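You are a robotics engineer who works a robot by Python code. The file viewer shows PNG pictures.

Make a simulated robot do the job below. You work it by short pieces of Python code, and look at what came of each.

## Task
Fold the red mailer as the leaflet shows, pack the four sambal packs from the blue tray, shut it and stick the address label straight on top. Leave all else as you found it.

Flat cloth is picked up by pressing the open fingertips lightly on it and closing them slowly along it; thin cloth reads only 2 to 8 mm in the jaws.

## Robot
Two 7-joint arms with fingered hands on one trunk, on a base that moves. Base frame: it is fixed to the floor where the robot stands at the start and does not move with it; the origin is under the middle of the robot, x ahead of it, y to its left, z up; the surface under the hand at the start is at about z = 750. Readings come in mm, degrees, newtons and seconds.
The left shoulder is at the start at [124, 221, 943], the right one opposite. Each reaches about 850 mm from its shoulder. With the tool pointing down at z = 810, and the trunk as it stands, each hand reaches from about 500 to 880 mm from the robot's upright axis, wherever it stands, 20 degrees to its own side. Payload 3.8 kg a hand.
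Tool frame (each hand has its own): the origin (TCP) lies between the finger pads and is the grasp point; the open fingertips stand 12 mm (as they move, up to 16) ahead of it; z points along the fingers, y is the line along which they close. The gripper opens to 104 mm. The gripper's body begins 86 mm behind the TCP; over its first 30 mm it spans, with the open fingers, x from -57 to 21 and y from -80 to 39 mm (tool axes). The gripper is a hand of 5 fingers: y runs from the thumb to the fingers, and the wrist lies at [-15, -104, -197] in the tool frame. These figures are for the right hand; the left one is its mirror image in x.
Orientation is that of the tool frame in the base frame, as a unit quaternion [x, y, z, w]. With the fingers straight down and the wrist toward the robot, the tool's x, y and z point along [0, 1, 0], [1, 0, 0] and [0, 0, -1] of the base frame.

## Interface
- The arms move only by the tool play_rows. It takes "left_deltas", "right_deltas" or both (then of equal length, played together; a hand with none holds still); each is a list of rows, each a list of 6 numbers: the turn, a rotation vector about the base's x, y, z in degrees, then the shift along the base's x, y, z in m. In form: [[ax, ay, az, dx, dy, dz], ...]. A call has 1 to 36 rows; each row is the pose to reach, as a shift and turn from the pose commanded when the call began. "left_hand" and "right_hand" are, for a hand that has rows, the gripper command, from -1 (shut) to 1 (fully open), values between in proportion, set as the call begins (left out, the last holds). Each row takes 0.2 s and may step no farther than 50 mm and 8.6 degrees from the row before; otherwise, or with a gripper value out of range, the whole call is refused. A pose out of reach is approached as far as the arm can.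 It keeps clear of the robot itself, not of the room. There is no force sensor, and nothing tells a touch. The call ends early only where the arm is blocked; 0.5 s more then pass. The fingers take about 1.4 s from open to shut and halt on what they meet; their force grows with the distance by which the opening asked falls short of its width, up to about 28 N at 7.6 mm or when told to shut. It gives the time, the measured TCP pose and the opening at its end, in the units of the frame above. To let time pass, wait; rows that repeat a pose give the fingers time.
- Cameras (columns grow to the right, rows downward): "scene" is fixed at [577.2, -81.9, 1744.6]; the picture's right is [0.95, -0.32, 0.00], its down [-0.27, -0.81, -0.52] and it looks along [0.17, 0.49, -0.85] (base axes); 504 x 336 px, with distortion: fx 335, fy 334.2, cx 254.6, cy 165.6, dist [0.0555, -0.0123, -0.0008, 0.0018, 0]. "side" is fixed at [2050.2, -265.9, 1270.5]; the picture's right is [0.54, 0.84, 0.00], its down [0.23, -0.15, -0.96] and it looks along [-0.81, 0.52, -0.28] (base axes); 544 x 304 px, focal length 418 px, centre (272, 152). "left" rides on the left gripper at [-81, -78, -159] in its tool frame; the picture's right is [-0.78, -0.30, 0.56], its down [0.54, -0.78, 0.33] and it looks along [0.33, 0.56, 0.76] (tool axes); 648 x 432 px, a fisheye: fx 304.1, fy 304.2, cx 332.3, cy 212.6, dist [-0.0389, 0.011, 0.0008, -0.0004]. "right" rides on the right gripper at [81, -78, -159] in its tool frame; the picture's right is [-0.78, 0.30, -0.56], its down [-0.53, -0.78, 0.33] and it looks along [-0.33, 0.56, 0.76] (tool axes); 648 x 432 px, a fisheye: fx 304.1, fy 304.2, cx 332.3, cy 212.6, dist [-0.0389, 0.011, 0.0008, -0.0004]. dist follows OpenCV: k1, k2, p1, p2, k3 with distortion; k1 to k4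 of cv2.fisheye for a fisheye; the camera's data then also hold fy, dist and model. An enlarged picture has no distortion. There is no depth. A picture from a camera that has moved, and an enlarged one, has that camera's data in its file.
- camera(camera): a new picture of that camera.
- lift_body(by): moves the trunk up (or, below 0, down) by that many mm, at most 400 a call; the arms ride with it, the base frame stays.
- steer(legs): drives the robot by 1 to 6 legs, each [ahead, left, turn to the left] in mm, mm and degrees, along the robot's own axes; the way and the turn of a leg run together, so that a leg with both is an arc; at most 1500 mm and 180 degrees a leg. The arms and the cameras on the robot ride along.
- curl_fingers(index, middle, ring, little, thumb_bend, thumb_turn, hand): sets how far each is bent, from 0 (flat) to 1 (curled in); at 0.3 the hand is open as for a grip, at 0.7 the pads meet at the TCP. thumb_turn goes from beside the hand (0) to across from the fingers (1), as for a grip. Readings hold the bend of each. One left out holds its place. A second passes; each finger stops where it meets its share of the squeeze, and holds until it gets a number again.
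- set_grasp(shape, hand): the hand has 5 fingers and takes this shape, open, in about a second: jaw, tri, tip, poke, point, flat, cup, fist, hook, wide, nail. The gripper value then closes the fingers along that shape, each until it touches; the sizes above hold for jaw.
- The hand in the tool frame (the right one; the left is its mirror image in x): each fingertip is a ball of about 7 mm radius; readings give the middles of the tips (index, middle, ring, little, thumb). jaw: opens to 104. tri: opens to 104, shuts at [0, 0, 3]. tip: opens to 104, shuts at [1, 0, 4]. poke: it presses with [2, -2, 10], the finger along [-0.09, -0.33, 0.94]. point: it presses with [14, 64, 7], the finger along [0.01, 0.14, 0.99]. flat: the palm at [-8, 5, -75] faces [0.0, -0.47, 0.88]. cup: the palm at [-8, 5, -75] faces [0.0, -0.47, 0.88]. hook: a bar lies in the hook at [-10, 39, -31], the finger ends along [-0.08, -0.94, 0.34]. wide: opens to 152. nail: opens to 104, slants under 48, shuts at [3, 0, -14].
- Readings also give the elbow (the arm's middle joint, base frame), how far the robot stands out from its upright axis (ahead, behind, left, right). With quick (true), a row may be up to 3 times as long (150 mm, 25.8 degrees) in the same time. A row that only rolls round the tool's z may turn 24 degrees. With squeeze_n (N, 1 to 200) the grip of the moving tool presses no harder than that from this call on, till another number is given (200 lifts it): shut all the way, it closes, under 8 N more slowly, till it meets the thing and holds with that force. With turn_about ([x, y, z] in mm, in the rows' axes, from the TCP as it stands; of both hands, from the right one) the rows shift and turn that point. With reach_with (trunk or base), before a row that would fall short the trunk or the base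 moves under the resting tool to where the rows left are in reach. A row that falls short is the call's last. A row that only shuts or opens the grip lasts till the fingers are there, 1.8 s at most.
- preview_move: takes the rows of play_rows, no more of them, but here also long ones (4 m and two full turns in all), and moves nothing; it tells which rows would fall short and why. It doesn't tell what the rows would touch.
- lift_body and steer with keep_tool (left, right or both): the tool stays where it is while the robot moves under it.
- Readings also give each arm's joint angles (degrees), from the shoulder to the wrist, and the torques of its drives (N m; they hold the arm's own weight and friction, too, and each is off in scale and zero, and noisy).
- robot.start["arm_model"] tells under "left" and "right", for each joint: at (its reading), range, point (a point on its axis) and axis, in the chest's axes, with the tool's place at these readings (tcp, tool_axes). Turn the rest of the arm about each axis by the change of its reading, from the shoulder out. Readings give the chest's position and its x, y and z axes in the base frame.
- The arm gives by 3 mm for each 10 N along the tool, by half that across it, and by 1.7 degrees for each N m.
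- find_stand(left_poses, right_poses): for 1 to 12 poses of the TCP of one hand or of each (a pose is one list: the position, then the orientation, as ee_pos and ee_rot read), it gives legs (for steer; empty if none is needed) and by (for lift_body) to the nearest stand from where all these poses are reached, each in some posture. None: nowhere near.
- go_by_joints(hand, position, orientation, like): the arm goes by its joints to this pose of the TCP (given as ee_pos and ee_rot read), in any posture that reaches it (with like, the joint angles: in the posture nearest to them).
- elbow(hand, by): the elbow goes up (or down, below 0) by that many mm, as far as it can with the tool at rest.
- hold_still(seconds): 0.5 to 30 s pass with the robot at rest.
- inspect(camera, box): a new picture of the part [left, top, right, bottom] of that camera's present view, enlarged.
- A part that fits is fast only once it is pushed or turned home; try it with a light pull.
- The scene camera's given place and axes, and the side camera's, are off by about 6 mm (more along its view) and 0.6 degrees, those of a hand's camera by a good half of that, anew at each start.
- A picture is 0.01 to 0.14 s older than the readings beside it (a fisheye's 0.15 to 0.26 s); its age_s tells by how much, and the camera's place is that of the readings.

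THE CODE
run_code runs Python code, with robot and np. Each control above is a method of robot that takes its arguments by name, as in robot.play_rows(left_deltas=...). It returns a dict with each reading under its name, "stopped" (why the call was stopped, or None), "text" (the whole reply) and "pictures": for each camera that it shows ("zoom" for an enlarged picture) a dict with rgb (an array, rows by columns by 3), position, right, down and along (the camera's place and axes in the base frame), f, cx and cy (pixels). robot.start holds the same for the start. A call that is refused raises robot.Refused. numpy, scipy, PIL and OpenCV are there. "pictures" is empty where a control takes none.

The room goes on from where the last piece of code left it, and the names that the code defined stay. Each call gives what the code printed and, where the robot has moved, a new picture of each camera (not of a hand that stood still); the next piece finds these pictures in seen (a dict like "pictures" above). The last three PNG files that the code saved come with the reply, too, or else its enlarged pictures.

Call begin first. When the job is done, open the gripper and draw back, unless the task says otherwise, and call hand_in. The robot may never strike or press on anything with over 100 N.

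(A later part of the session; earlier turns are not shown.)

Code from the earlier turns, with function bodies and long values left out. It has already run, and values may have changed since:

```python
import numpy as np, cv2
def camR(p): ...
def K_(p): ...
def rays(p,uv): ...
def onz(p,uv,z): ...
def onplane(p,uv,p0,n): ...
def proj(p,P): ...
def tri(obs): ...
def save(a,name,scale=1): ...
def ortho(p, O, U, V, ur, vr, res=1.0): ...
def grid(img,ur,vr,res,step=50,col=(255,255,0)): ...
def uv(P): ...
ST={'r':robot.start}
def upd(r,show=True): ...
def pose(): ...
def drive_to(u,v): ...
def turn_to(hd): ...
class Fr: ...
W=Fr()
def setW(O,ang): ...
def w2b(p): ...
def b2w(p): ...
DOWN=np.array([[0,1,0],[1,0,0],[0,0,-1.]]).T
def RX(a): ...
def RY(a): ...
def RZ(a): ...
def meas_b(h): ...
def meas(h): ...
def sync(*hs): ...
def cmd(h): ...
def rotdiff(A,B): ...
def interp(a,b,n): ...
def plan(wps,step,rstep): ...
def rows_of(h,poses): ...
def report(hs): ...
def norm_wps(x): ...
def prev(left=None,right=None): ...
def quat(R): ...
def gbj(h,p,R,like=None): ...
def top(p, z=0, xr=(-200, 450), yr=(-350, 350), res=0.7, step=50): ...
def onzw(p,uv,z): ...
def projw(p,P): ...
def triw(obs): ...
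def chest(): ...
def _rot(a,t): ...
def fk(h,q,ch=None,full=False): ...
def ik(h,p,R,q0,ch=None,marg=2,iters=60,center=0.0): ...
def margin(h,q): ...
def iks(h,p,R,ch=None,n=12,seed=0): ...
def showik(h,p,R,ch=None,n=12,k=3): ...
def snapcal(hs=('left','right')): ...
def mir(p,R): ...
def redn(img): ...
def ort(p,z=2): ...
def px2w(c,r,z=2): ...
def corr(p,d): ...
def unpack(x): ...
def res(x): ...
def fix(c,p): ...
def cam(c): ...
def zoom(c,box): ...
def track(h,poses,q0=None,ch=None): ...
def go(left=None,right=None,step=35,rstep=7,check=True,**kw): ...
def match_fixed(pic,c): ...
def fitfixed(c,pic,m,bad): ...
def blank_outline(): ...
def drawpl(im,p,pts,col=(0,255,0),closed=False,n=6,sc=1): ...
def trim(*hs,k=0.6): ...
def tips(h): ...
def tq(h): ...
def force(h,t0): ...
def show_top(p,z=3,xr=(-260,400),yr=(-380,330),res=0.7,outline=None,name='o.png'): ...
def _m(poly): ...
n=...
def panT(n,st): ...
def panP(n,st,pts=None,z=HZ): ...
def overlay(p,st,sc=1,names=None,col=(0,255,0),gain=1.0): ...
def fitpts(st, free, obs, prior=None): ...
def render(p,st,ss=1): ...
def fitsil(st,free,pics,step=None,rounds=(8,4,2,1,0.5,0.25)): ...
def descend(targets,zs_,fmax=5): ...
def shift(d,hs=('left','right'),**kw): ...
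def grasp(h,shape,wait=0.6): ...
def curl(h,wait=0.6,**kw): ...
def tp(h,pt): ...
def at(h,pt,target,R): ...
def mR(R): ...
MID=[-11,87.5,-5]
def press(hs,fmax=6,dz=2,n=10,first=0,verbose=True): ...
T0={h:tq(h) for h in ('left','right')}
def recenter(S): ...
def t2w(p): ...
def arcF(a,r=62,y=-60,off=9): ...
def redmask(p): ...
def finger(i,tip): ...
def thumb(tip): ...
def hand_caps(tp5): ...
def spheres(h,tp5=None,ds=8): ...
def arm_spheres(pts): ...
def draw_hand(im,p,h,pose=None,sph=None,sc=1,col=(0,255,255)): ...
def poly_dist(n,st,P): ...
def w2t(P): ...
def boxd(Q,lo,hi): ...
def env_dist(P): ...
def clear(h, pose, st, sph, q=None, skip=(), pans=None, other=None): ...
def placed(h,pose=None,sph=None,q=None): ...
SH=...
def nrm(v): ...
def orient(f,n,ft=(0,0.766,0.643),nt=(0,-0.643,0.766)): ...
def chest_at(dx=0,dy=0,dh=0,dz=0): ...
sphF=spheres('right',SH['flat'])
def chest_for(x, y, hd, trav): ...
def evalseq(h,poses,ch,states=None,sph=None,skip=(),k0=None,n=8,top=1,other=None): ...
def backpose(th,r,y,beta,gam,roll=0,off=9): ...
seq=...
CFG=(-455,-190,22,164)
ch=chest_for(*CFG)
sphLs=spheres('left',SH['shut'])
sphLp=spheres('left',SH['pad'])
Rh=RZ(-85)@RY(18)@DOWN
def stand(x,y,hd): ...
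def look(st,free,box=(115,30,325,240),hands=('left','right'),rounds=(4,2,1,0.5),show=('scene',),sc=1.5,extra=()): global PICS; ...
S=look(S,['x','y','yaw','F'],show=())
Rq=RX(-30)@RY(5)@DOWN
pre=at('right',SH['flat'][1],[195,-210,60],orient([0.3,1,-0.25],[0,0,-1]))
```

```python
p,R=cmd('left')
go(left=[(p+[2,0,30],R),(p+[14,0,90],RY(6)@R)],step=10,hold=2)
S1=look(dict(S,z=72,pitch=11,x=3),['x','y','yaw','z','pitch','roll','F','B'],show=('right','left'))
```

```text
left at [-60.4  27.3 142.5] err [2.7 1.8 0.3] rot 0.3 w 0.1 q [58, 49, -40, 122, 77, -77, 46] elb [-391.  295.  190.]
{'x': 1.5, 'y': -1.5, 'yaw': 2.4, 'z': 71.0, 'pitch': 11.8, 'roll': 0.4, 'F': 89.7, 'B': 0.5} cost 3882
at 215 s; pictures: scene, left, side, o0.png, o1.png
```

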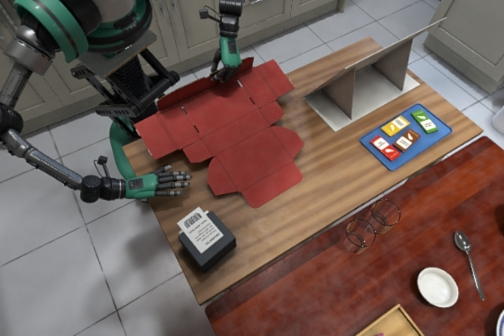

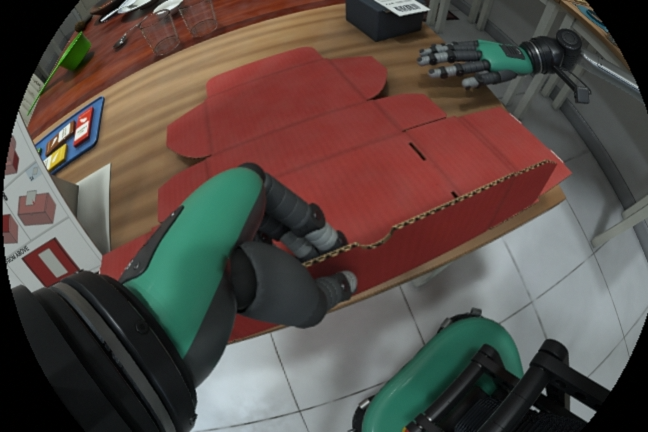

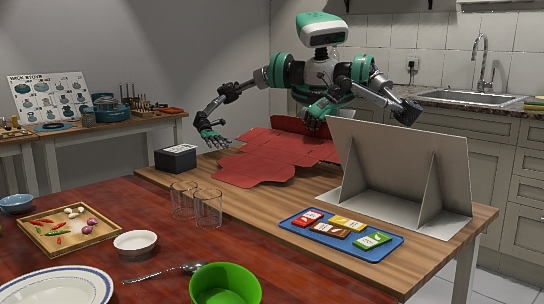

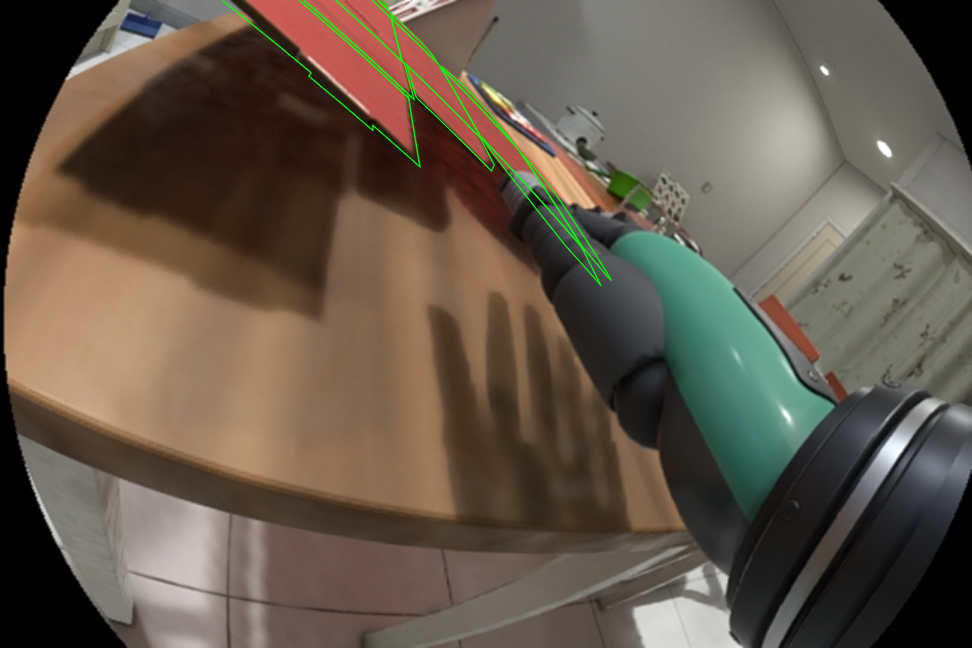

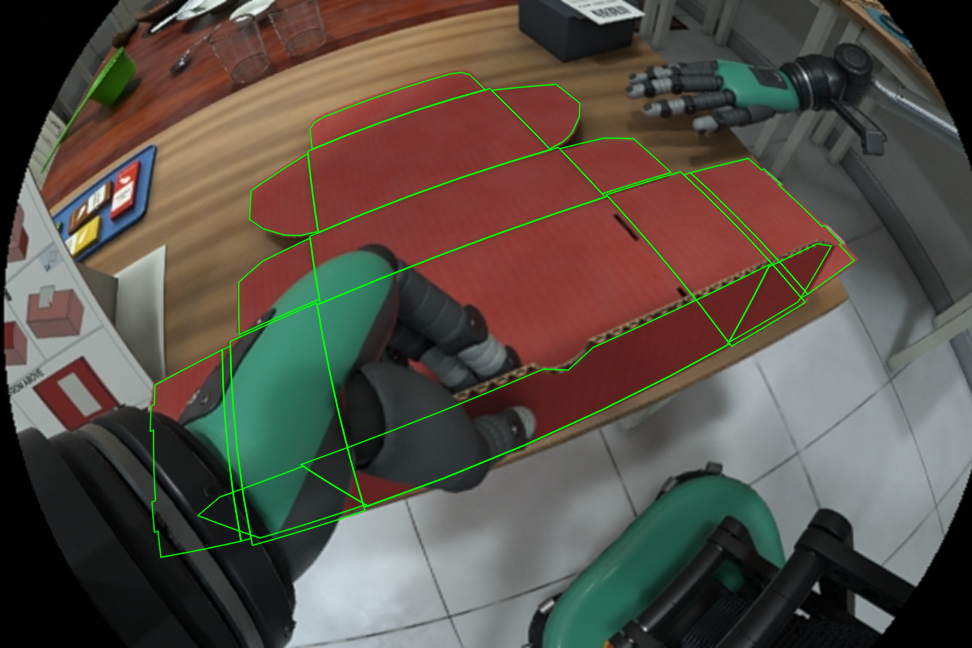

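```python
go(left=[(p+[22,0,120],RY(10)@R),(p+[34,0,150],RY(14)@R)],step=10,hold=2)
S1=look(dict(S1,z=120,pitch=20,x=12),['x','y','yaw','z','pitch','roll','F','B'],show=('right',))
Ri=orient([0.1,1,-0.13],[0,0,-1])
ins=[at('right',SH['flat'][1],t,Ri) for t in ([185,-215,25],[190,-150,25],[195,-85,25])]
evalseq('right',ins,chest(),[S1]*3,sphF);
print([ (np.round(o[0]),round(o[1],1)) for o in track('right',ins)])
```

```text
left at [-43.9  26.  199.9] err [-0.7  0.6 -2.3] rot 0.6 w 0.1 q [72, 40, -41, 111, 84, -91, 50] elb [-332.  282.  214.]
{'x': 8, 'y': 1.0, 'yaw': 2.7, 'z': 121.0, 'pitch': 20.1, 'roll': 1.0, 'F': 92.2, 'B': 1.0} cost 3400
   0 e 0 0 [ 49.  65. -60.  68. -21.  57.  72.] elb [-121. -568.  209.] [(9.1, 't0', 'table'), (57.4, 'm2', 'WR'), (57.7, 'i2', 'BER')]
   1 e 0 0 [ 58.  60. -69.  70. -20.  49.  74.] elb [-101. -546.  207.] [(0.4, 'wrist', 'table'), (14.5, 'r2', 'WR'), (33.0, 'i0', 'BER')]
   2 e 0 0 [ 58.  52. -66.  69. -29.  45.  81.] elb [ -88. -514.  187.] [(-0.0, 'wrist', 'table'), (1.9, 'l0', 'WR'), (13.5, 'r2', 'lid')]
[(array([ 28.,  47., -12.,  68., 121., -70., -92.]), np.float64(0.0)), (array([ 31.,  38., -10.,  70., 109., -67., -86.]), np.float64(0.0)), (array([ 35.,  31., -12.,  69., 101., -65., -82.]), np.float64(0.0))]
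at 217 s; pictures: scene, left, side, o0.png
```

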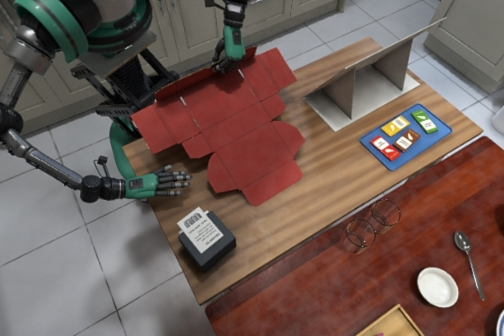

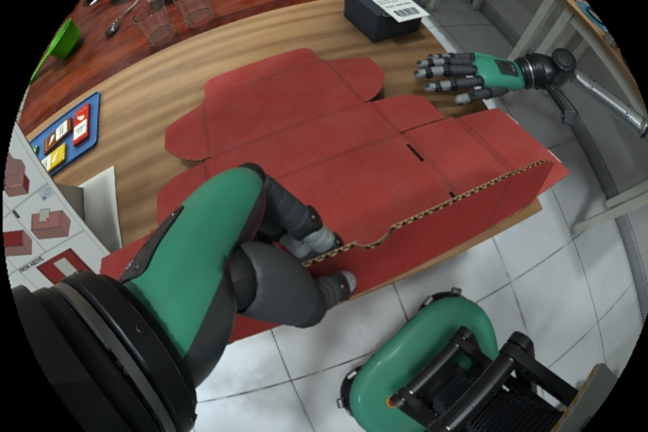

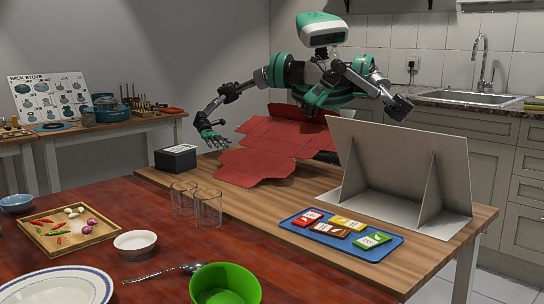

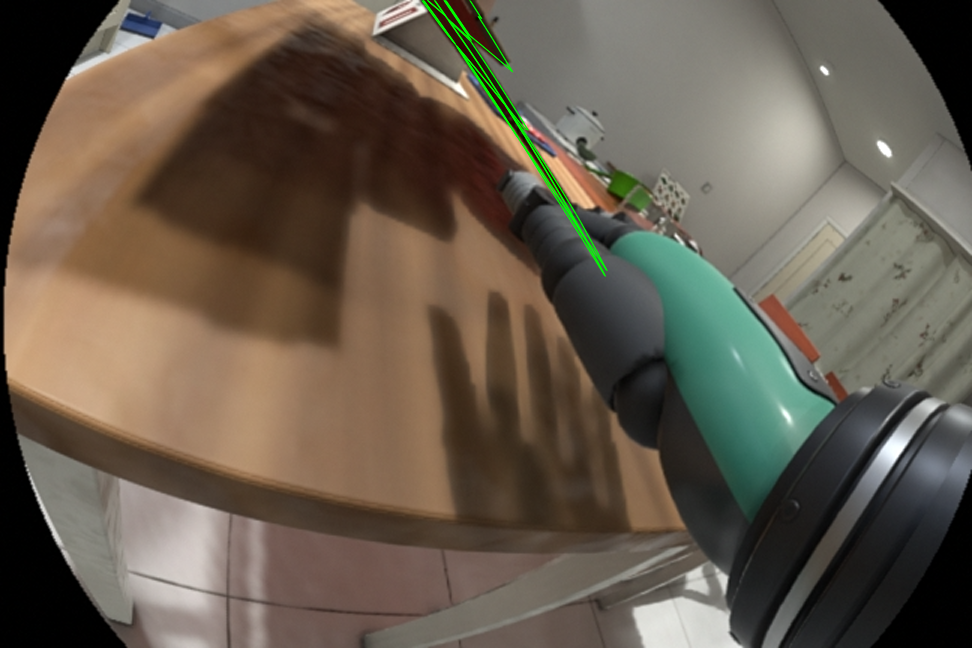

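```python
Ri=orient([0.1,1,-0.15],[0,0,-1])
ins=[at('right',SH['flat'][1],t,Ri) for t in ([180,-215,34],[183,-150,34],[188,-85,34])]
print([clear('right',ps,S1,sphF)[:2] for ps in ins])
trim('right'); go(right=ins,step=15)
go(left=[(p+[22,0,120],RY(10)@R),(p+[14,0,90],RY(6)@R),(p+[4,0,40],RY(-3)@R),(p+[-6,0,3],RY(-8)@R)],step=10,hold=2)
S1=look(dict(S1,z=12,pitch=-11,x=0),['x','y','yaw','z','pitch','roll','F','B','WR'],show=('left','scene'))
```

```text
[[(20.2, 't0', 'table'), (50.4, 'i2', 'BER')], [(9.9, 'r2', 'WR'), (13.3, 'wrist', 'table')], [(-5.5, 'l0', 'WR'), (7.2, 'r2', 'lid')]]
right at [ 169.3 -164.7  -36.5] err [-0.  -1.6  2.3] rot 0.3 w 0.0 q [40, 45, -33, 74, 120, -53, -83] elb [-120. -510.  138.]
left at [-84.7  27.4  54.9] err [-1.5  1.9 -0.3] rot 0.3 w 0.1 q [36, 61, -40, 131, 62, -49, 40] elb [-477.  301.  184.]
{'x': -4, 'y': 1.0, 'yaw': 3.3, 'z': 18, 'pitch': -9.2, 'roll': -2.0, 'F': 96.2, 'B': 1.0, 'WR': 0} cost 4828
at 224 s; pictures: scene, right, left, side, o0.png, o1.png
```

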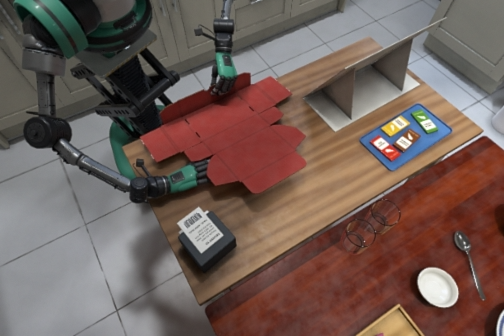

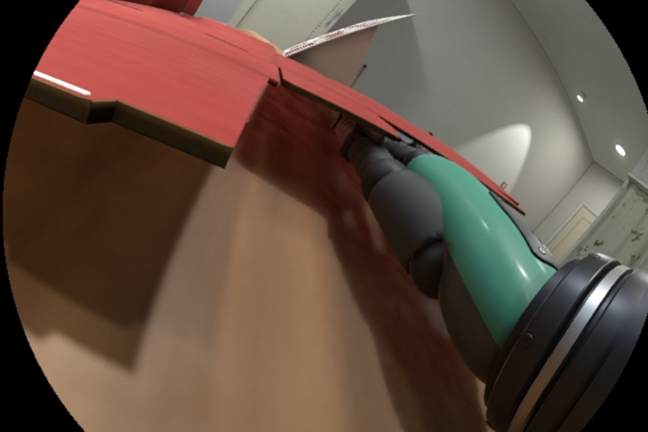

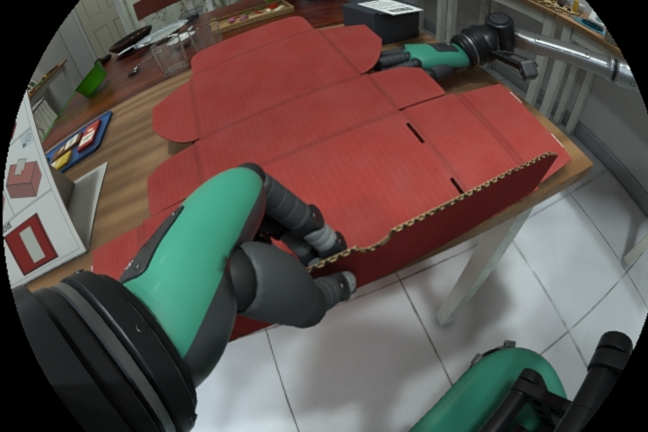

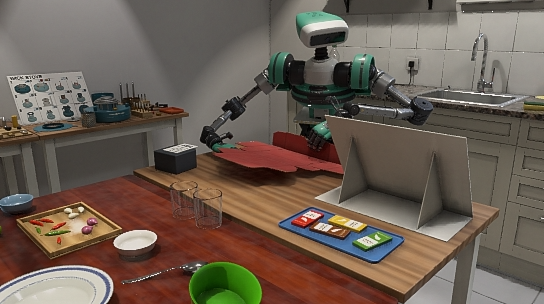

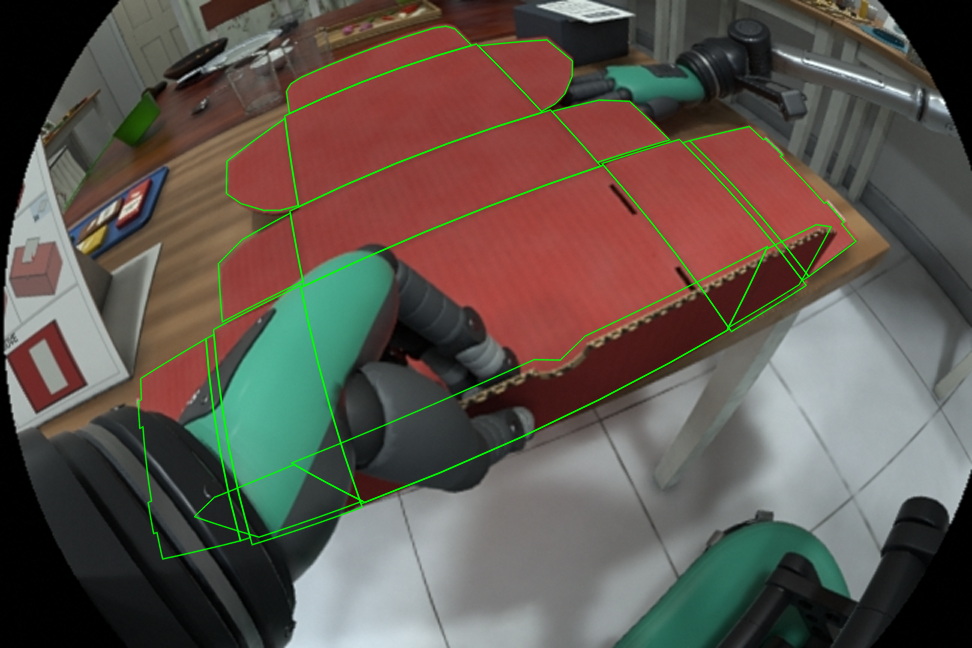

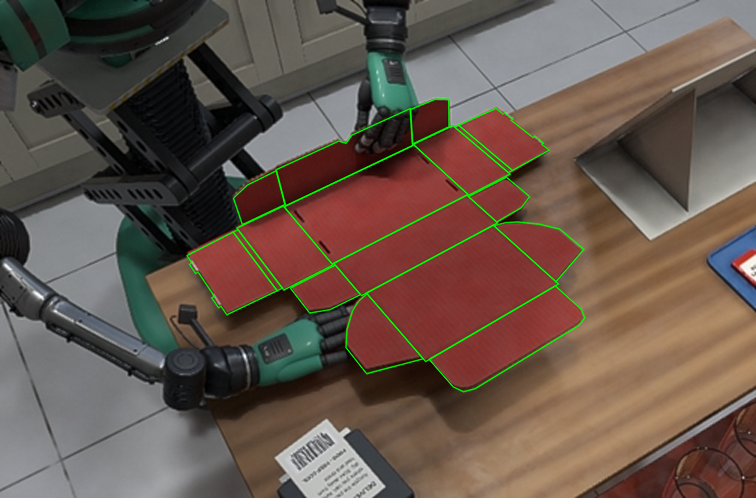

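```python
go(left=(cmd('left')[0]-[0,0,4],None),quiet=True)
go(left=(None,None),lh=-0.2,hold=3,quiet=True)
go(left=[(cmd('left')[0]+[0,25,70],None),([-40,80,150],RZ(-45)@RY(5)@DOWN)],step=20); trim('left')
grasp('left','flat',0.8); curl('left',index=.15,middle=.15,ring=.17,little=.15)
S1=look(dict(S1,F=90),['x','y','yaw','z','pitch','roll','B','WR'],show=('scene',))
for yaw,pit,x in ((-60,10,10),(-50,10,15),(-40,10,20),(-70,5,10)):
    ps=at('left',MID,[x,-25,10],RZ(yaw)@RY(pit)@DOWN); o=track('left',[ps])[0]
    print(yaw,pit,x,o[0].round(),clear('left',ps,dict(S,B=100,lid=8),sphLp,q=(o[3],),skip=[(['m2','i2','r2'],['base','table'])])[:3])
```

```text
left at [-39.2  79.4 150.3] err [ 0.8 -0.6  0.3] rot 0.2 w 39.9 q [70, 45, -45, 112, 81, -85, -10] elb [-350.  288.  215.]
left flat [[-12.8, 96.3, -24.4], [11.0, 106.3, -19.0], [31.7, 97.4, -24.2], [55.4, 75.7, -35.8], [-40.9, 57.2, -46.8]] [0.01, 0.0, 0.0, 0.0, 0.33, 0.0]
left [[-8.9, 80.0, -8.1], [10.9, 84.0, -3.3], [29.1, 78.2, -6.6], [51.3, 67.2, -27.4], [-40.6, 57.0, -46.9]] [0.14, 0.15, 0.17, 0.14, 0.33, 0.05]
{'x': 0.0, 'y': 7.5, 'yaw': 4.8, 'z': 20, 'pitch': -6.7, 'roll': -3.2, 'B': 1.5, 'WR': -2.0} cost 3176
-60 10 10 [ 64.  40. -59. 107.  75. -77. -26.] [(-0.2, 't1', 'F'), (15.9, 'm1', 'base'), (18.9, 'm1', 'table')]
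-50 10 15 [ 63.  42. -59. 111.  69. -75. -13.] [(5.1, 't1', 'F'), (15.9, 'm1', 'base'), (18.9, 'm1', 'table')]
-40 10 20 [ 63.  42. -61. 115.  63. -75.   2.] [(8.4, 't0', 'F'), (15.9, 'm1', 'base'), (18.9, 'm1', 'table')]
-70 5 10 [ 63.  39. -56. 100.  83. -76. -43.] [(-1.0, 't1', 'F'), (15.4, 'm1', 'base'), (18.4, 'm1', 'table')]
at 234 s; pictures: scene, left, side, o0.png
```

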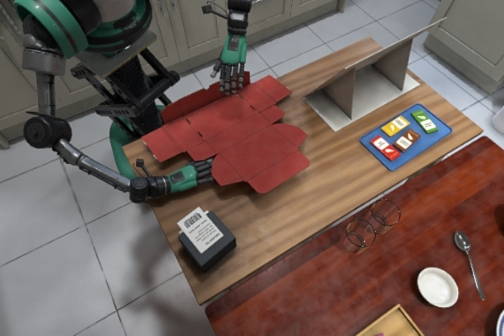

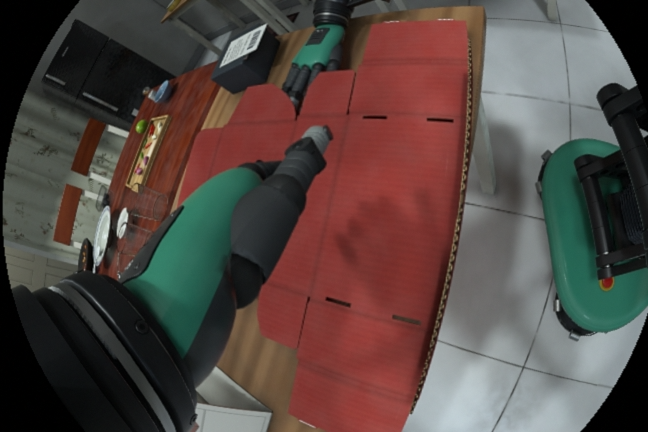

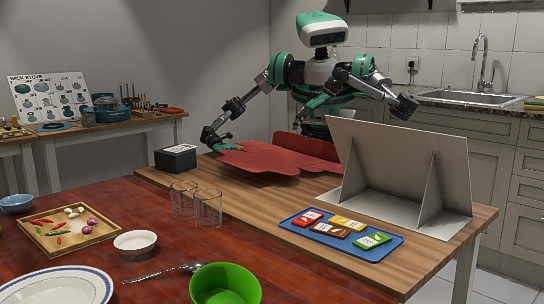

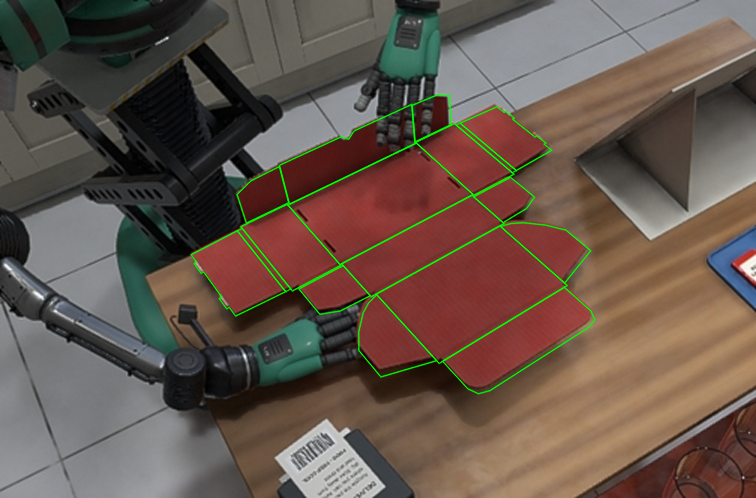

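```python
MID=[-11,84.5,-3.5]
Rh=RZ(-50)@RY(10)@DOWN
go(left=[at('left',MID,[30,-20,110],Rh),at('left',MID,[25,-25,45],Rh)],hold=1,quiet=True); trim('left'); T0['left']=tq('left')
go(left=at('left',MID,[25,-25,12],Rh),step=8,quiet=True); print(force('left',T0['left']),tips('left')[:,2])
press(('left',),15,dz=3)
S1=look(dict(S1,z=0,pitch=0,roll=0,B=22),['x','y','yaw','B','WR','lid'],show=('scene','left'))
```

```text
[3.  0.8 8.5] [23.4 18.  22.6 45.1 64.8]
left cmd z 20.2 meas 24.5 tips z [20.7 15.3 19.9 42.4 62. ] f [3.4 0.1 9.2]
left cmd z 17.2 meas 20.3 tips z [16.6 11.  15.9 38.4 57.9] f [ 3.4  0.8 10. ]
left cmd z 14.2 meas 18.7 tips z [15.1  9.4 14.4 36.9 56.4] f [ 2.8  1.6 11.2]
left cmd z 11.2 meas 17.6 tips z [14.6  9.  14.  36.5 55.7] f [ 1.5  3.3 14.5]
left cmd z 8.2 meas 15.6 tips z [12.9 10.3 12.3 34.8 53.8] f [ 1.4  2.9 15.4]
{'x': -2.5, 'y': 8.0, 'yaw': 6.6, 'B': 28, 'WR': 12.0, 'lid': 5} cost 5312
at 241 s; pictures: scene, right, left, side, o0.png, o1.png
```

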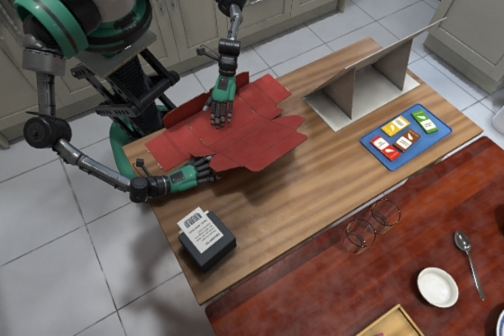

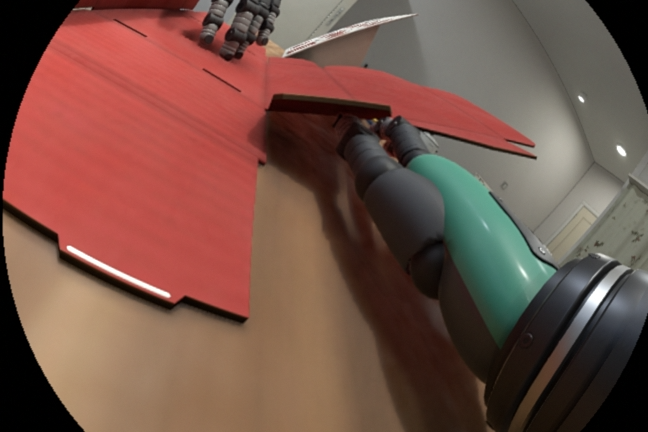

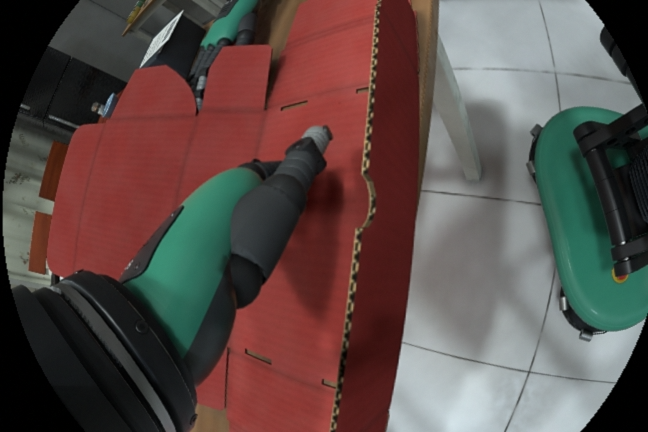

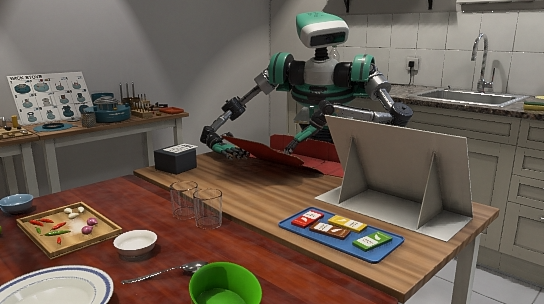

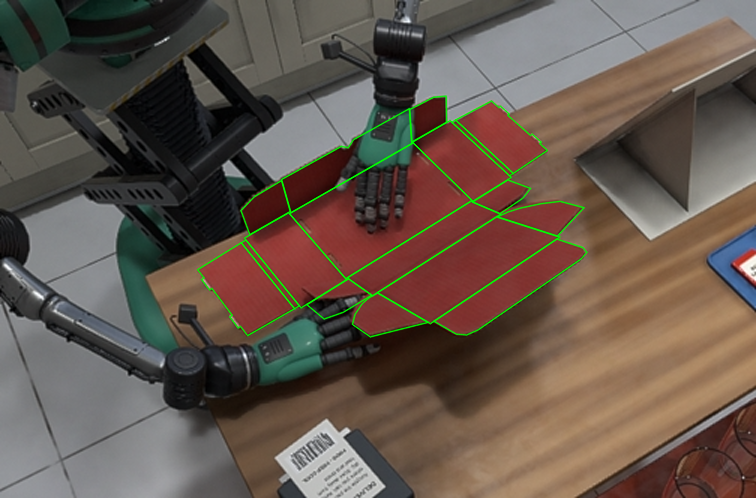

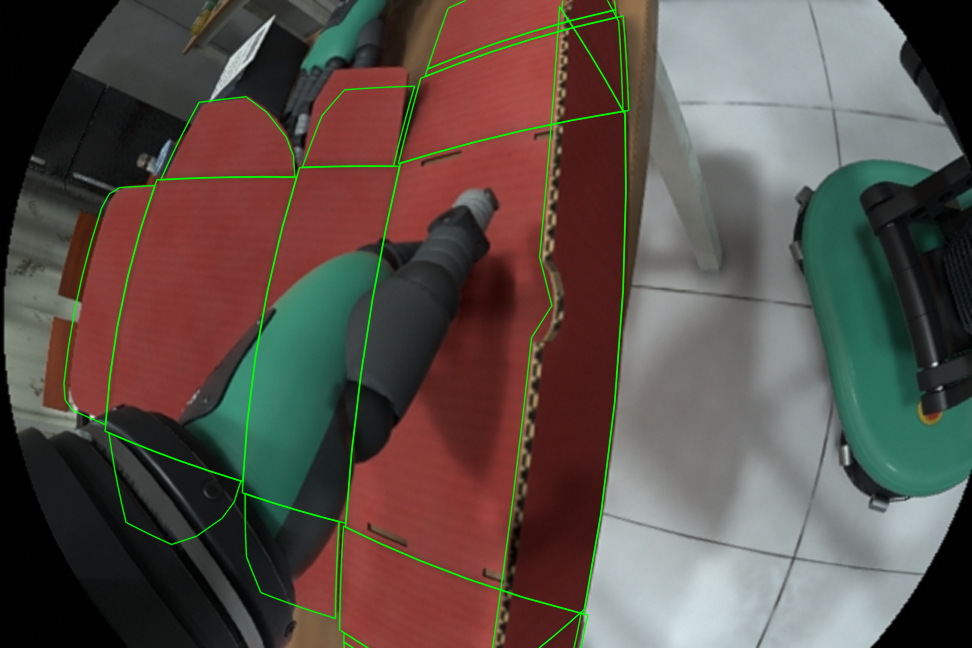

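```python
S=recenter(dict(S1,z=0,pitch=0,roll=0)); S.update(WR=0,lid=4)
print(tips('right'),tips('left')[1]); report(['right'])
def evalpath(h,poses,states,sph,skip=(),other=None,k=3):
    for i,(o,ps,st) in enumerate(zip(track(h,poses),poses,states)):
        print('  ',i,'e %.0f %.0f'%(o[1],o[2]),o[0].round(),clear(h,ps,st,sph,q=(o[3],),skip=skip,other=other)[:k])
seq=[(33,122,-88,0,-3,4),(45,118,-80,9,4,14),(60,110,-75,15,10,22),(75,100,-75,18,12,22),(88,92,-72,20,12,20),(98,88,-72,20,12,20)]
evalpath('right',[backpose(*s_) for s_ in seq],[dict(S,B=s_[0],lid=0) for s_ in seq],sphF,[(['m2','i2'],['lid','B'])],other=placed('left'),k=4)
```

```text
[[ 151.8 -123.2   39.1]
 [ 175.5 -115.1   33.8]
 [ 196.6 -129.2   33.1]
 [ 212.6 -157.9   28.9]
 [ 115.1 -160.4   32.6]] [ 30.2 -39.7  10.3]
right at [ 149.8 -191.8  -37.8] err [-1.3 -2.   1. ] rot 0.6 w 96.0 q [40, 46, -33, 75, 120, -53, -83] elb [-179. -502.  137.]
   0 e 0 0 [  48.   26.  -16.   51.  112.  -70. -123.] [(-21.0, 'cam', 'table'), (-7.7, 'i0', 'WR'), (-2.1, 'i1', 'lid'), (3.0, 't0', 'BER')]
   1 e 0 0 [  63.   18.  -13.   27.  105.  -87. -133.] [(-15.4, 'cam', 'table'), (-2.2, 'i1', 'WR'), (-2.2, 'i1', 'lid'), (5.7, 't1', 'BER')]
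   2 e 0 0 [  67.   17.  -13.   28.   99.  -93. -137.] [(-0.2, 'i1', 'lid'), (0.0, 'i1', 'WR'), (6.0, 'arm', 'printer'), (6.6, 't1', 'BER')]
   3 e 0 0 [  57.   21.  -12.   49.   99.  -90. -139.] [(0.6, 'i1', 'lid'), (0.7, 'i1', 'WR'), (2.9, 'i1', 'B'), (7.2, 'i1', 'BER')]
   4 e 0 0 [  51.   23.  -12.   63.   99.  -86. -146.] [(1.0, 'i1', 'B'), (1.1, 'i1', 'lid'), (2.4, 'i1', 'WR'), (4.8, 'i1', 'BER')]
   5 e 0 0 [  45.   25.  -12.   74.   98.  -82. -150.] [(1.0, 'i1', 'B'), (2.3, 'i1', 'lid'), (3.6, 'i1', 'WR'), (4.2, 'i1', 'BER')]
at 241 s; pictures: none, as the robot has not moved
```

```python
import itertools
q=np.array(ST['r']['right_joint angles']); seq=[]; px=np.array([-8,-6,25.])
for th,r,y in ((35,118,-100),(47,115,-85),(60,108,-78),(75,100,-75),(88,92,-72),(98,88,-72)):
    st=dict(S,B=th,lid=0); cand=[]
    for be,ga,ro in itertools.product(range(-12,25,4),range(-8,25,4),range(0,45,8)):
        ps=backpose(th,r,y,be,ga,ro)
        c=clear('right',ps,st,sphF,skip=[(['m2','i2'],['lid','B'])],pans=['B','lid','WR','BER','SR','IR'])
        pen=sum(max(0,{'table':12,'printer':15,'lid':0,'B':0,'WR':3}.get(o,6)-d)**2*(3 if o in('table','printer') else 1) for d,_,o in c)
        cand.append((pen+0.01*np.sum((np.array([be,ga,ro])-px)**2)+0.005*ro**2,be,ga,ro,ps))
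    cand.sort(key=lambda t:t[0]); best=None
    for c0,be,ga,ro,ps in cand[:40]:
        qq,ep,er,pts=ik('right',*ps,q,iters=20,center=0.05)
        c=c0+5*ep+0.5*max(0,42-qq[3])**2+max(0,18-clear('right',ps,None,sphF,q=(pts,),skip=[(list(set(sphF[2])),['table','printer'])])[0][0])**2
        if best is None or c<best[0]: best=(c,be,ga,ro,qq)
    q=best[4]; px=np.array(best[1:4],float); seq.append((th,r,y,*best[1:4]))
print(seq)
evalpath('right',[backpose(*s_) for s_ in seq],[dict(S,B=s_[0],lid=0) for s_ in seq],sphF,[(['m2','i2'],['lid','B'])],other=placed('left'),k=4)
```

```text
[(35, 118, -100, -4, 8, 0), (47, 115, -85, 4, 16, 0), (60, 108, -78, 12, 16, 0), (75, 100, -75, 12, 16, 0), (88, 92, -72, 16, 16, 0), (98, 88, -72, 16, 16, 0)]
   0 e 0 0 [  56.   29.  -23.   48.  108.  -75. -126.] [(-7.7, 'r0', 'WR'), (1.1, 'r2', 'lid'), (3.3, 't1', 'BER'), (11.7, 'cam', 'table')]
   1 e 0 0 [  65.   23.  -20.   37.  102.  -85. -140.] [(-2.9, 'i0', 'WR'), (0.3, 'r1', 'lid'), (13.7, 't1', 'BER'), (13.8, 'i1', 'B')]
   2 e 0 0 [  63.   21.  -15.   41.  101.  -88. -149.] [(2.7, 'i1', 'WR'), (2.8, 'i1', 'lid'), (9.4, 'i1', 'B'), (12.5, 'i1', 'BER')]
   3 e 0 0 [  51.   24.  -12.   65.   99.  -82. -151.] [(2.7, 'i1', 'lid'), (2.9, 'i1', 'WR'), (4.3, 'i1', 'B'), (7.8, 'i1', 'BER')]
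   4 e 0 0 [  47.   25.  -11.   74.   98.  -81. -159.] [(4.4, 'i1', 'B'), (4.4, 'm1', 'lid'), (5.4, 'i1', 'WR'), (7.1, 'i1', 'BER')]
   5 e 0 0 [  41.   27.   -9.   84.   97.  -77. -164.] [(4.4, 'i1', 'B'), (4.4, 'm1', 'lid'), (6.3, 'i1', 'WR'), (6.4, 'i1', 'BER')]
at 241 s; pictures: none, as the robot has not moved
```

```python
seq=[(35,118,-100,-4,8,0),(47,115,-85,4,16,0),(60,108,-78,12,16,3),(75,100,-75,13,16,6),(88,92,-72,16,16,10),(98,88,-72,16,16,12)]
T0['right']=tq('right')
go(right=[backpose(*s_) for s_ in seq[:3]],step=8,rstep=4,hold=1)
print(force('right',T0['right']),force('left',T0['left']),ST['r']['right_fingertips'])
S1=look(dict(S,B=60),['x','y','yaw','B','lid','WR','BER'],show=('scene','left'))
```

```text
right at [ 219.9 -132.4   46.3] err [-0.3 -2.2  3.9] rot 0.2 w 0.1 q [65, 27, -33, 42, 117, -83, -148] elb [ -94. -396.  178.]
[-0.9 -6.4  4.2] [2.  1.8 9.8] [[11.7, 96.1, -24.2], [-10.7, 105.1, -19.2], [-33.1, 97.3, -23.8], [-54.7, 73.9, -33.1], [40.6, 56.6, -47.3]]
{'x': 3, 'y': -2.5, 'yaw': 1.6, 'B': 64, 'lid': 2.5, 'WR': -4, 'BER': 5} cost 3842
at 246 s; pictures: scene, right, side, o0.png, o1.png
```

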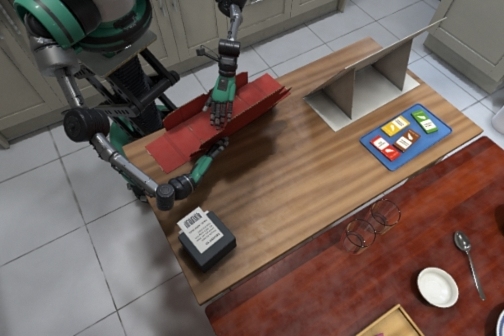

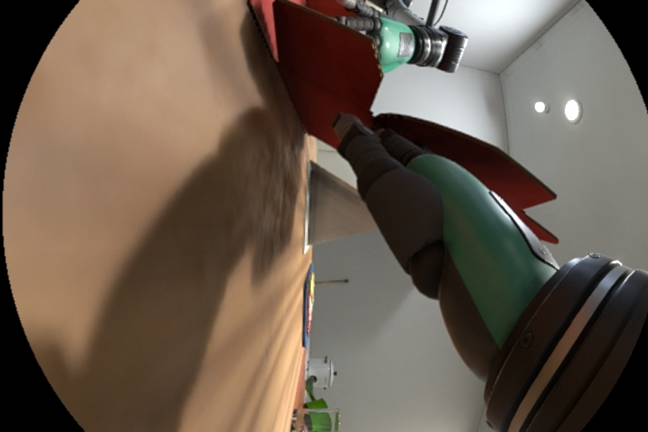

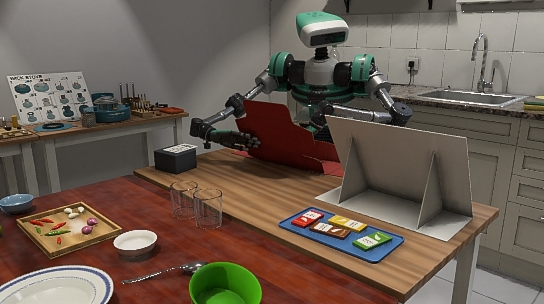

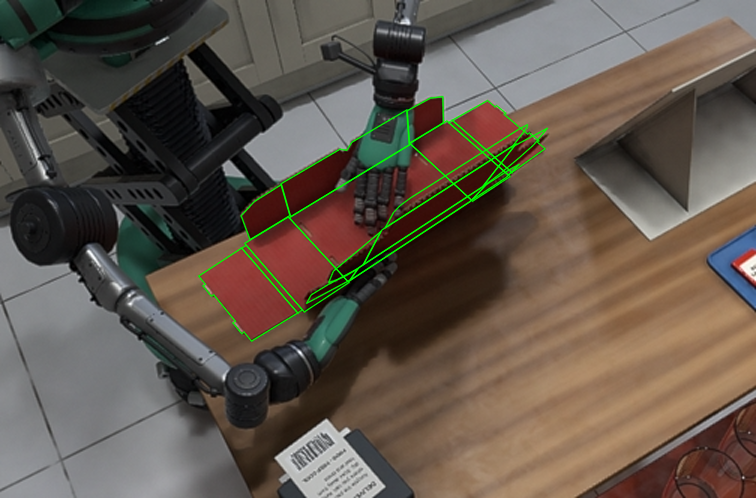

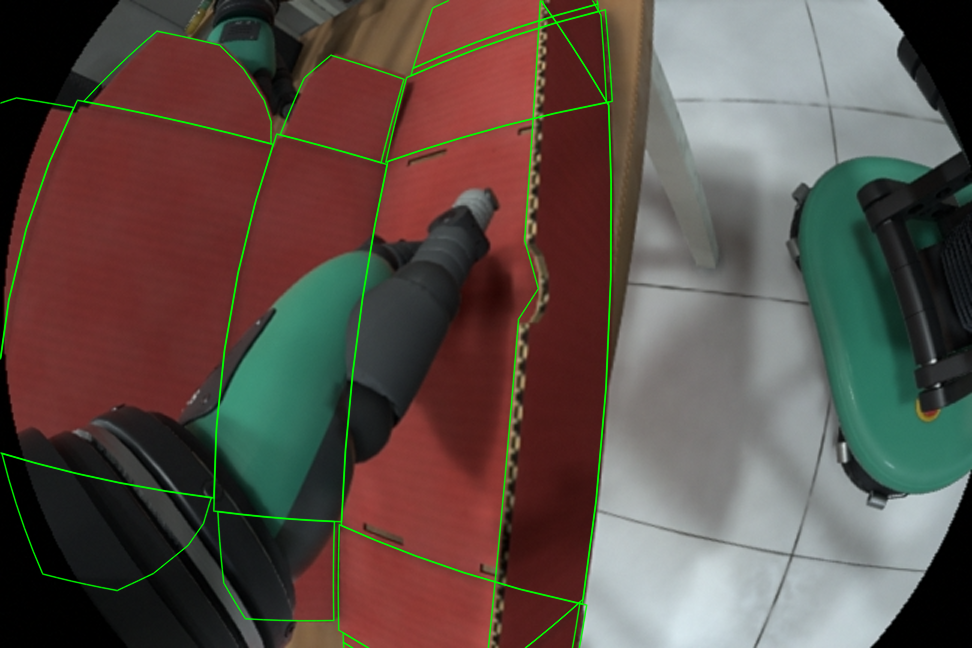

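```python
S=recenter(dict(S1,WR=0,BER=3))
shift([0,0,-3],hs=('left',),quiet=True); print(force('left',T0['left']),tips('left')[:3])
for b in (100,105,110): print(b,clear('left',meas('left'),dict(S,B=b,lid=3),spheres('left'),q=ST['r']['left_joint angles'],skip=[(['m2','i2','r2'],['base','table'])])[:3])
seq=[(75,100,-75,13,16,6),(88,92,-72,16,16,12),(101,86,-72,16,16,18)]
evalpath('right',[backpose(*s_) for s_ in seq],[dict(S,B=s_[0],lid=0) for s_ in seq],sphF,[(['m2','i2'],['lid','B'])],other=placed('left'))
go(right=[backpose(*s_) for s_ in seq],step=8,rstep=4,hold=1)
print(force('right',T0['right']),force('left',T0['left']),ST['r']['right_fingertips'])
S1=look(dict(S,B=99),['x','y','yaw','B','lid'],show=('scene','left'),extra=[('side',(200,70,360,200))])
```

```text
[ 1.6  0.7 14.8] [[  1.3 -40.9  10. ]
 [ 30.7 -38.1   8.2]
 [ 33.3 -17.6   8.9]]
100 [(7.4, 't0', 'F'), (12.3, 'm1', 'base'), (15.1, 'l2', 'B')]
105 [(7.4, 't0', 'F'), (11.9, 'l1', 'B'), (12.3, 'm1', 'base')]
110 [(1.4, 'arm', 'T'), (6.2, 'l0', 'B'), (6.4, 'palm', 'lid')]
   0 e 0 0 [  57.   28.  -24.   58.  108.  -80. -150.] [(0.9, 'i1', 'lid'), (1.0, 'i1', 'WR'), (2.9, 'i1', 'B')]
   1 e 0 0 [  51.   28.  -19.   69.  103.  -79. -151.] [(0.0, 'i1', 'B'), (0.0, 'i1', 'lid'), (1.0, 'i1', 'WR')]
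   2 e 0 0 [  43.   31.  -15.   82.   99.  -75. -151.] [(-0.2, 'i1', 'B'), (1.4, 'i1', 'lid'), (2.0, 'i1', 'BER')]
right at [ 165.1 -128.5   88.2] err [ 0.  -3.3  4. ] rot 0.4 w 0.1 q [48, 41, -29, 83, 112, -66, -152] elb [-166. -470.  145.]
[-2.4 -4.9  9.5] [ 1.9  0.9 14.8] [[11.9, 94.3, -21.0], [-12.4, 105.9, -18.9], [-33.1, 97.3, -23.8], [-54.8, 75.8, -37.3], [40.6, 56.6, -47.3]]
{'x': 1, 'y': -3, 'yaw': -0.3, 'B': 99, 'lid': 2.5} cost 4428
at 249 s; pictures: scene, right, side, o0.png, o1.png
```

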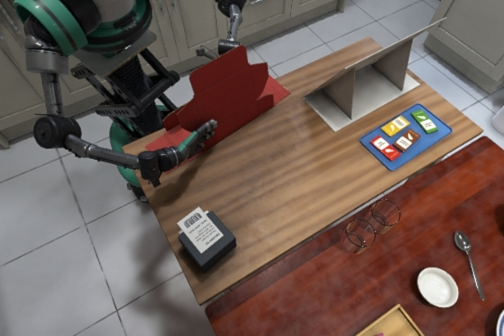

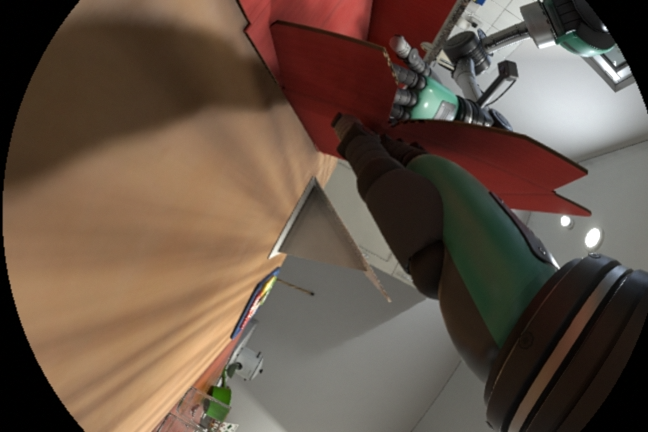

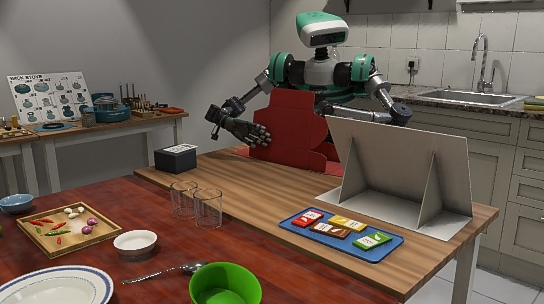

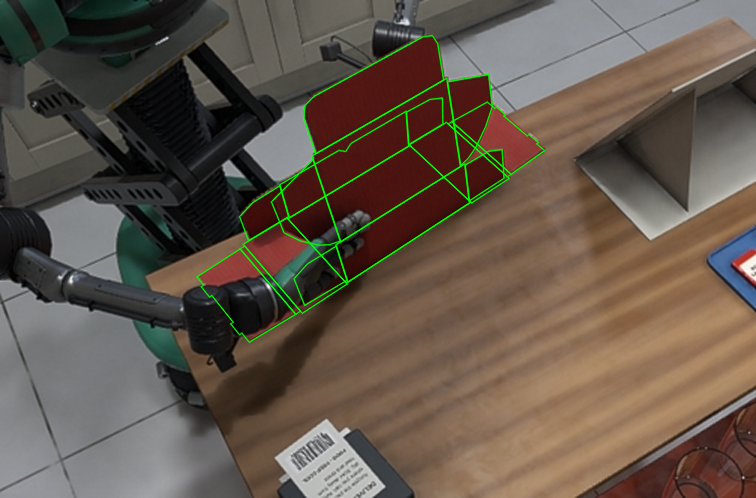

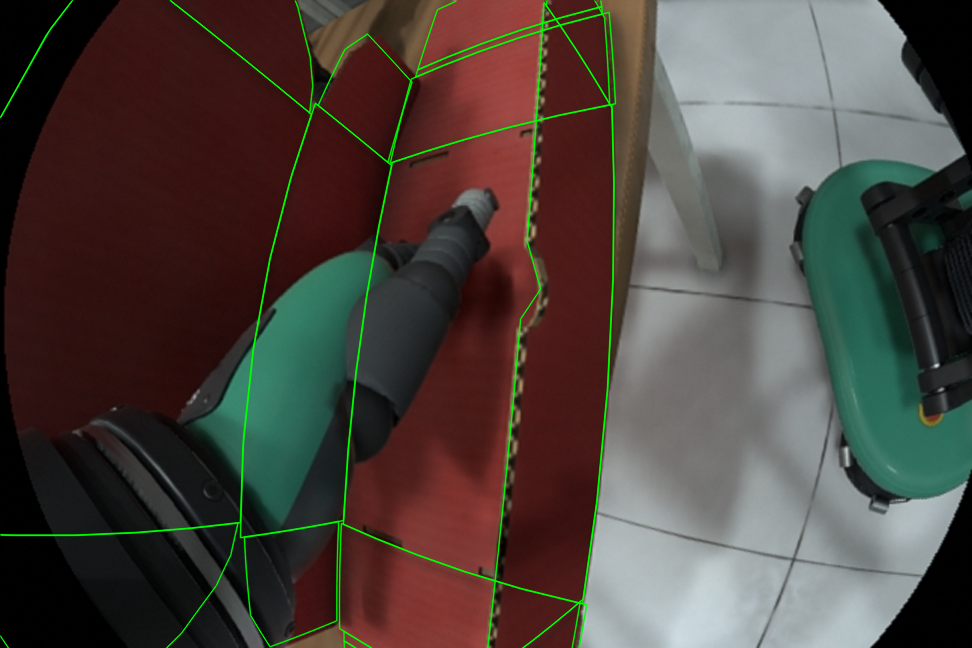

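```python
go(right=[backpose(*s_) for s_ in ((88,92,-72,16,16,16),(72,95,-72,16,16,14),(58,98,-72,16,16,14))],step=10,rstep=4,hold=2)
S=look(dict(S1,B=66,lid=0),['x','y','yaw','B','lid'],show=('scene',),extra=[('side',(200,70,360,200))])
S=recenter(S)
sphLo=spheres('left',SH['open']); cand=[]
for nm,sp,tipc in (('open',sphLo,[-11,59,4]),('pad',sphLp,MID)):
  for yaw,pit,ro,x in itertools.product((10,0,-10,-20,-35,-50),(-10,-5,0,5,10,15),(0,-10),(-30,-20,-10,0,10)):
    ps=at('left',tipc,[x,-30,10],RZ(yaw)@RY(pit)@RX(ro)@DOWN)
    c=clear('left',ps,dict(S,B=126,lid=3),sp,skip=[(['m2','i2','r2'],['base','table'])],pans=['base','F','FEL','B','lid','T','WL'])
    cand.append((c[0][0],nm,yaw,pit,ro,x,ps,sp))
cand.sort(key=lambda t:-t[0]); n=0
for c0,nm,yaw,pit,ro,x,ps,sp in cand[:60]:
    q,ep,er,pts=ik('left',*ps,ST['r']['left_joint angles'],center=0.1)
    c=clear('left',ps,dict(S,B=126,lid=3),sp,q=(pts,),skip=[(['m2','i2','r2'],['base','table'])])
    if ep<1 and c[0][0]>5 and n<14: n+=1; print(nm,yaw,pit,ro,x,q.round(),c[:2])
```

```text
Traceback (most recent call last):
  File "code64", line 2, in <module>
    go(right=[backpose(*s_) for s_ in ((88,92,-72,16,16,16),(72,95,-72,16,16,14),(58,98,-72,16,16,14))],step=10,rstep=4,hold=2)
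    ~~^^^^^^^^^^^^^^^^^^^^^^^^^^^^^^^^^^^^^^^^^^^^^^^^^^^^^^^^^^^^^^^^^^^^^^^^^^^^^^^^^^^^^^^^^^^^^^^^^^^^^^^^^^^^^^^^^^^^^^^^^
  File "code22", line 15, in go
    if ep>3 or er>1.5: raise RuntimeError(f'precheck {h} row {k}/{len(P[h])} at {P[h][k][0]} ep {ep:.1f} er {er:.1f} q {q.round()}')
                       ^^^^^^^^^^^^^^^^^^^^^^^^^^^^^^^^^^^^^^^^^^^^^^^^^^^^^^^^^^^^^^^^^^^^^^^^^^^^^^^^^^^^^^^^^^^^^^^^^^^^^^^^^^^^^
RuntimeError: precheck right row 6/7 at [ 207.1 -123.3   15.6] ep 15.9 er 1.1 q [  68.   17.  -14.   29.   96.  -94. -141.]
at 249 s; pictures: none, as the robot has not moved
```

```python
go(right=[backpose(*s_) for s_ in ((88,92,-72,16,16,16),(72,95,-72,14,13,12),(58,98,-72,11,9,10))],step=10,rstep=4,hold=2)
S=look(dict(S1,B=66,lid=0),['x','y','yaw','B','lid'],show=('scene',),extra=[('side',(200,70,360,200))])
S=recenter(S)
sphLo=spheres('left',SH['open']); cand=[]
for nm,sp,tipc in (('open',sphLo,[-11,59,4]),('pad',sphLp,MID)):
  for yaw,pit,ro,x in itertools.product((10,0,-10,-20,-35,-50),(-10,-5,0,5,10,15),(0,-10),(-30,-20,-10,0,10)):
    ps=at('left',tipc,[x,-30,10],RZ(yaw)@RY(pit)@RX(ro)@DOWN)
    c=clear('left',ps,dict(S,B=126,lid=3),sp,skip=[(['m2','i2','r2'],['base','table'])],pans=['base','F','FEL','B','lid','T','WL'])
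    cand.append((c[0][0],nm,yaw,pit,ro,x,ps,sp))
cand.sort(key=lambda t:-t[0]); n=0
for c0,nm,yaw,pit,ro,x,ps,sp in cand[:60]:
    q,ep,er,pts=ik('left',*ps,ST['r']['left_joint angles'],center=0.1)
    c=clear('left',ps,dict(S,B=126,lid=3),sp,q=(pts,),skip=[(['m2','i2','r2'],['base','table'])])
    if ep<1 and c[0][0]>5 and n<14: n+=1; print(nm,yaw,pit,ro,x,q.round(),c[:2])
```

```text
right at [ 204.5 -129.1   20.7] err [-0.7 -2.2  3.8] rot 0.5 w 0.1 q [63, 25, -31, 38, 119, -83, -145] elb [-112. -381.  165.]
{'x': 0.5, 'y': -3.5, 'yaw': -0.3, 'B': 62, 'lid': -4} cost 5350
open 0 5 0 -20 [ 59.  29. -69. 126.  26. -95.  65.] [(10.9, 'arm', 'T'), (15.1, 't0', 'F')]
open -10 5 0 -20 [ 59.  34. -68. 127.  31. -88.  55.] [(8.1, 'arm', 'T'), (15.4, 'palm', 'lid')]
open -20 0 -10 -20 [ 50.  44. -59. 129.  41. -69.  41.] [(12.6, 'arm', 'T'), (13.3, 'palm', 'F')]
open -10 5 0 -30 [ 58.  35. -68. 129.  31. -89.  55.] [(12.5, 'palm', 'F'), (15.6, 'm1', 'base')]
open 0 5 0 -30 [ 58.  30. -70. 128.  26. -96.  65.] [(12.4, 'palm', 'F'), (15.6, 'm1', 'base')]
open -20 5 0 -30 [ 58.  39. -66. 129.  37. -81.  44.] [(10.8, 'arm', 'T'), (11.9, 'palm', 'F')]
open 10 5 0 -20 [  58.   24.  -70.  123.   22. -102.   73.] [(9.4, 'arm', 'T'), (11.8, 't0', 'F')]
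open -10 0 0 -20 [ 52.  35. -66. 130.  23. -85.  53.] [(11.2, 'palm', 'F'), (15.9, 'i1', 'base')]
pad 10 5 0 10 [  58.   23.  -70.  122.   21. -102.   73.] [(6.7, 'arm', 'T'), (11.2, 'palm', 'F')]
open -20 0 0 -20 [ 53.  40. -64. 130.  31. -77.  42.] [(10.7, 'palm', 'F'), (15.9, 'i1', 'base')]
open 0 5 -10 -20 [ 54.  35. -64. 128.  30. -86.  65.] [(10.0, 'palm', 'F'), (12.1, 'arm', 'T')]
open 0 0 0 -20 [ 52.  29. -67. 128.  16. -94.  62.] [(9.9, 'palm', 'F'), (15.9, 'i1', 'base')]
open -10 0 0 -10 [ 53.  34. -66. 128.  24. -85.  52.] [(9.9, 't0', 'F'), (15.6, 'palm', 'lid')]
open 10 5 0 -30 [  58.   24.  -70.  125.   21. -103.   74.] [(9.7, 'palm', 'F'), (15.6, 'm1', 'base')]
at 253 s; pictures: scene, right, side, o0.png
```

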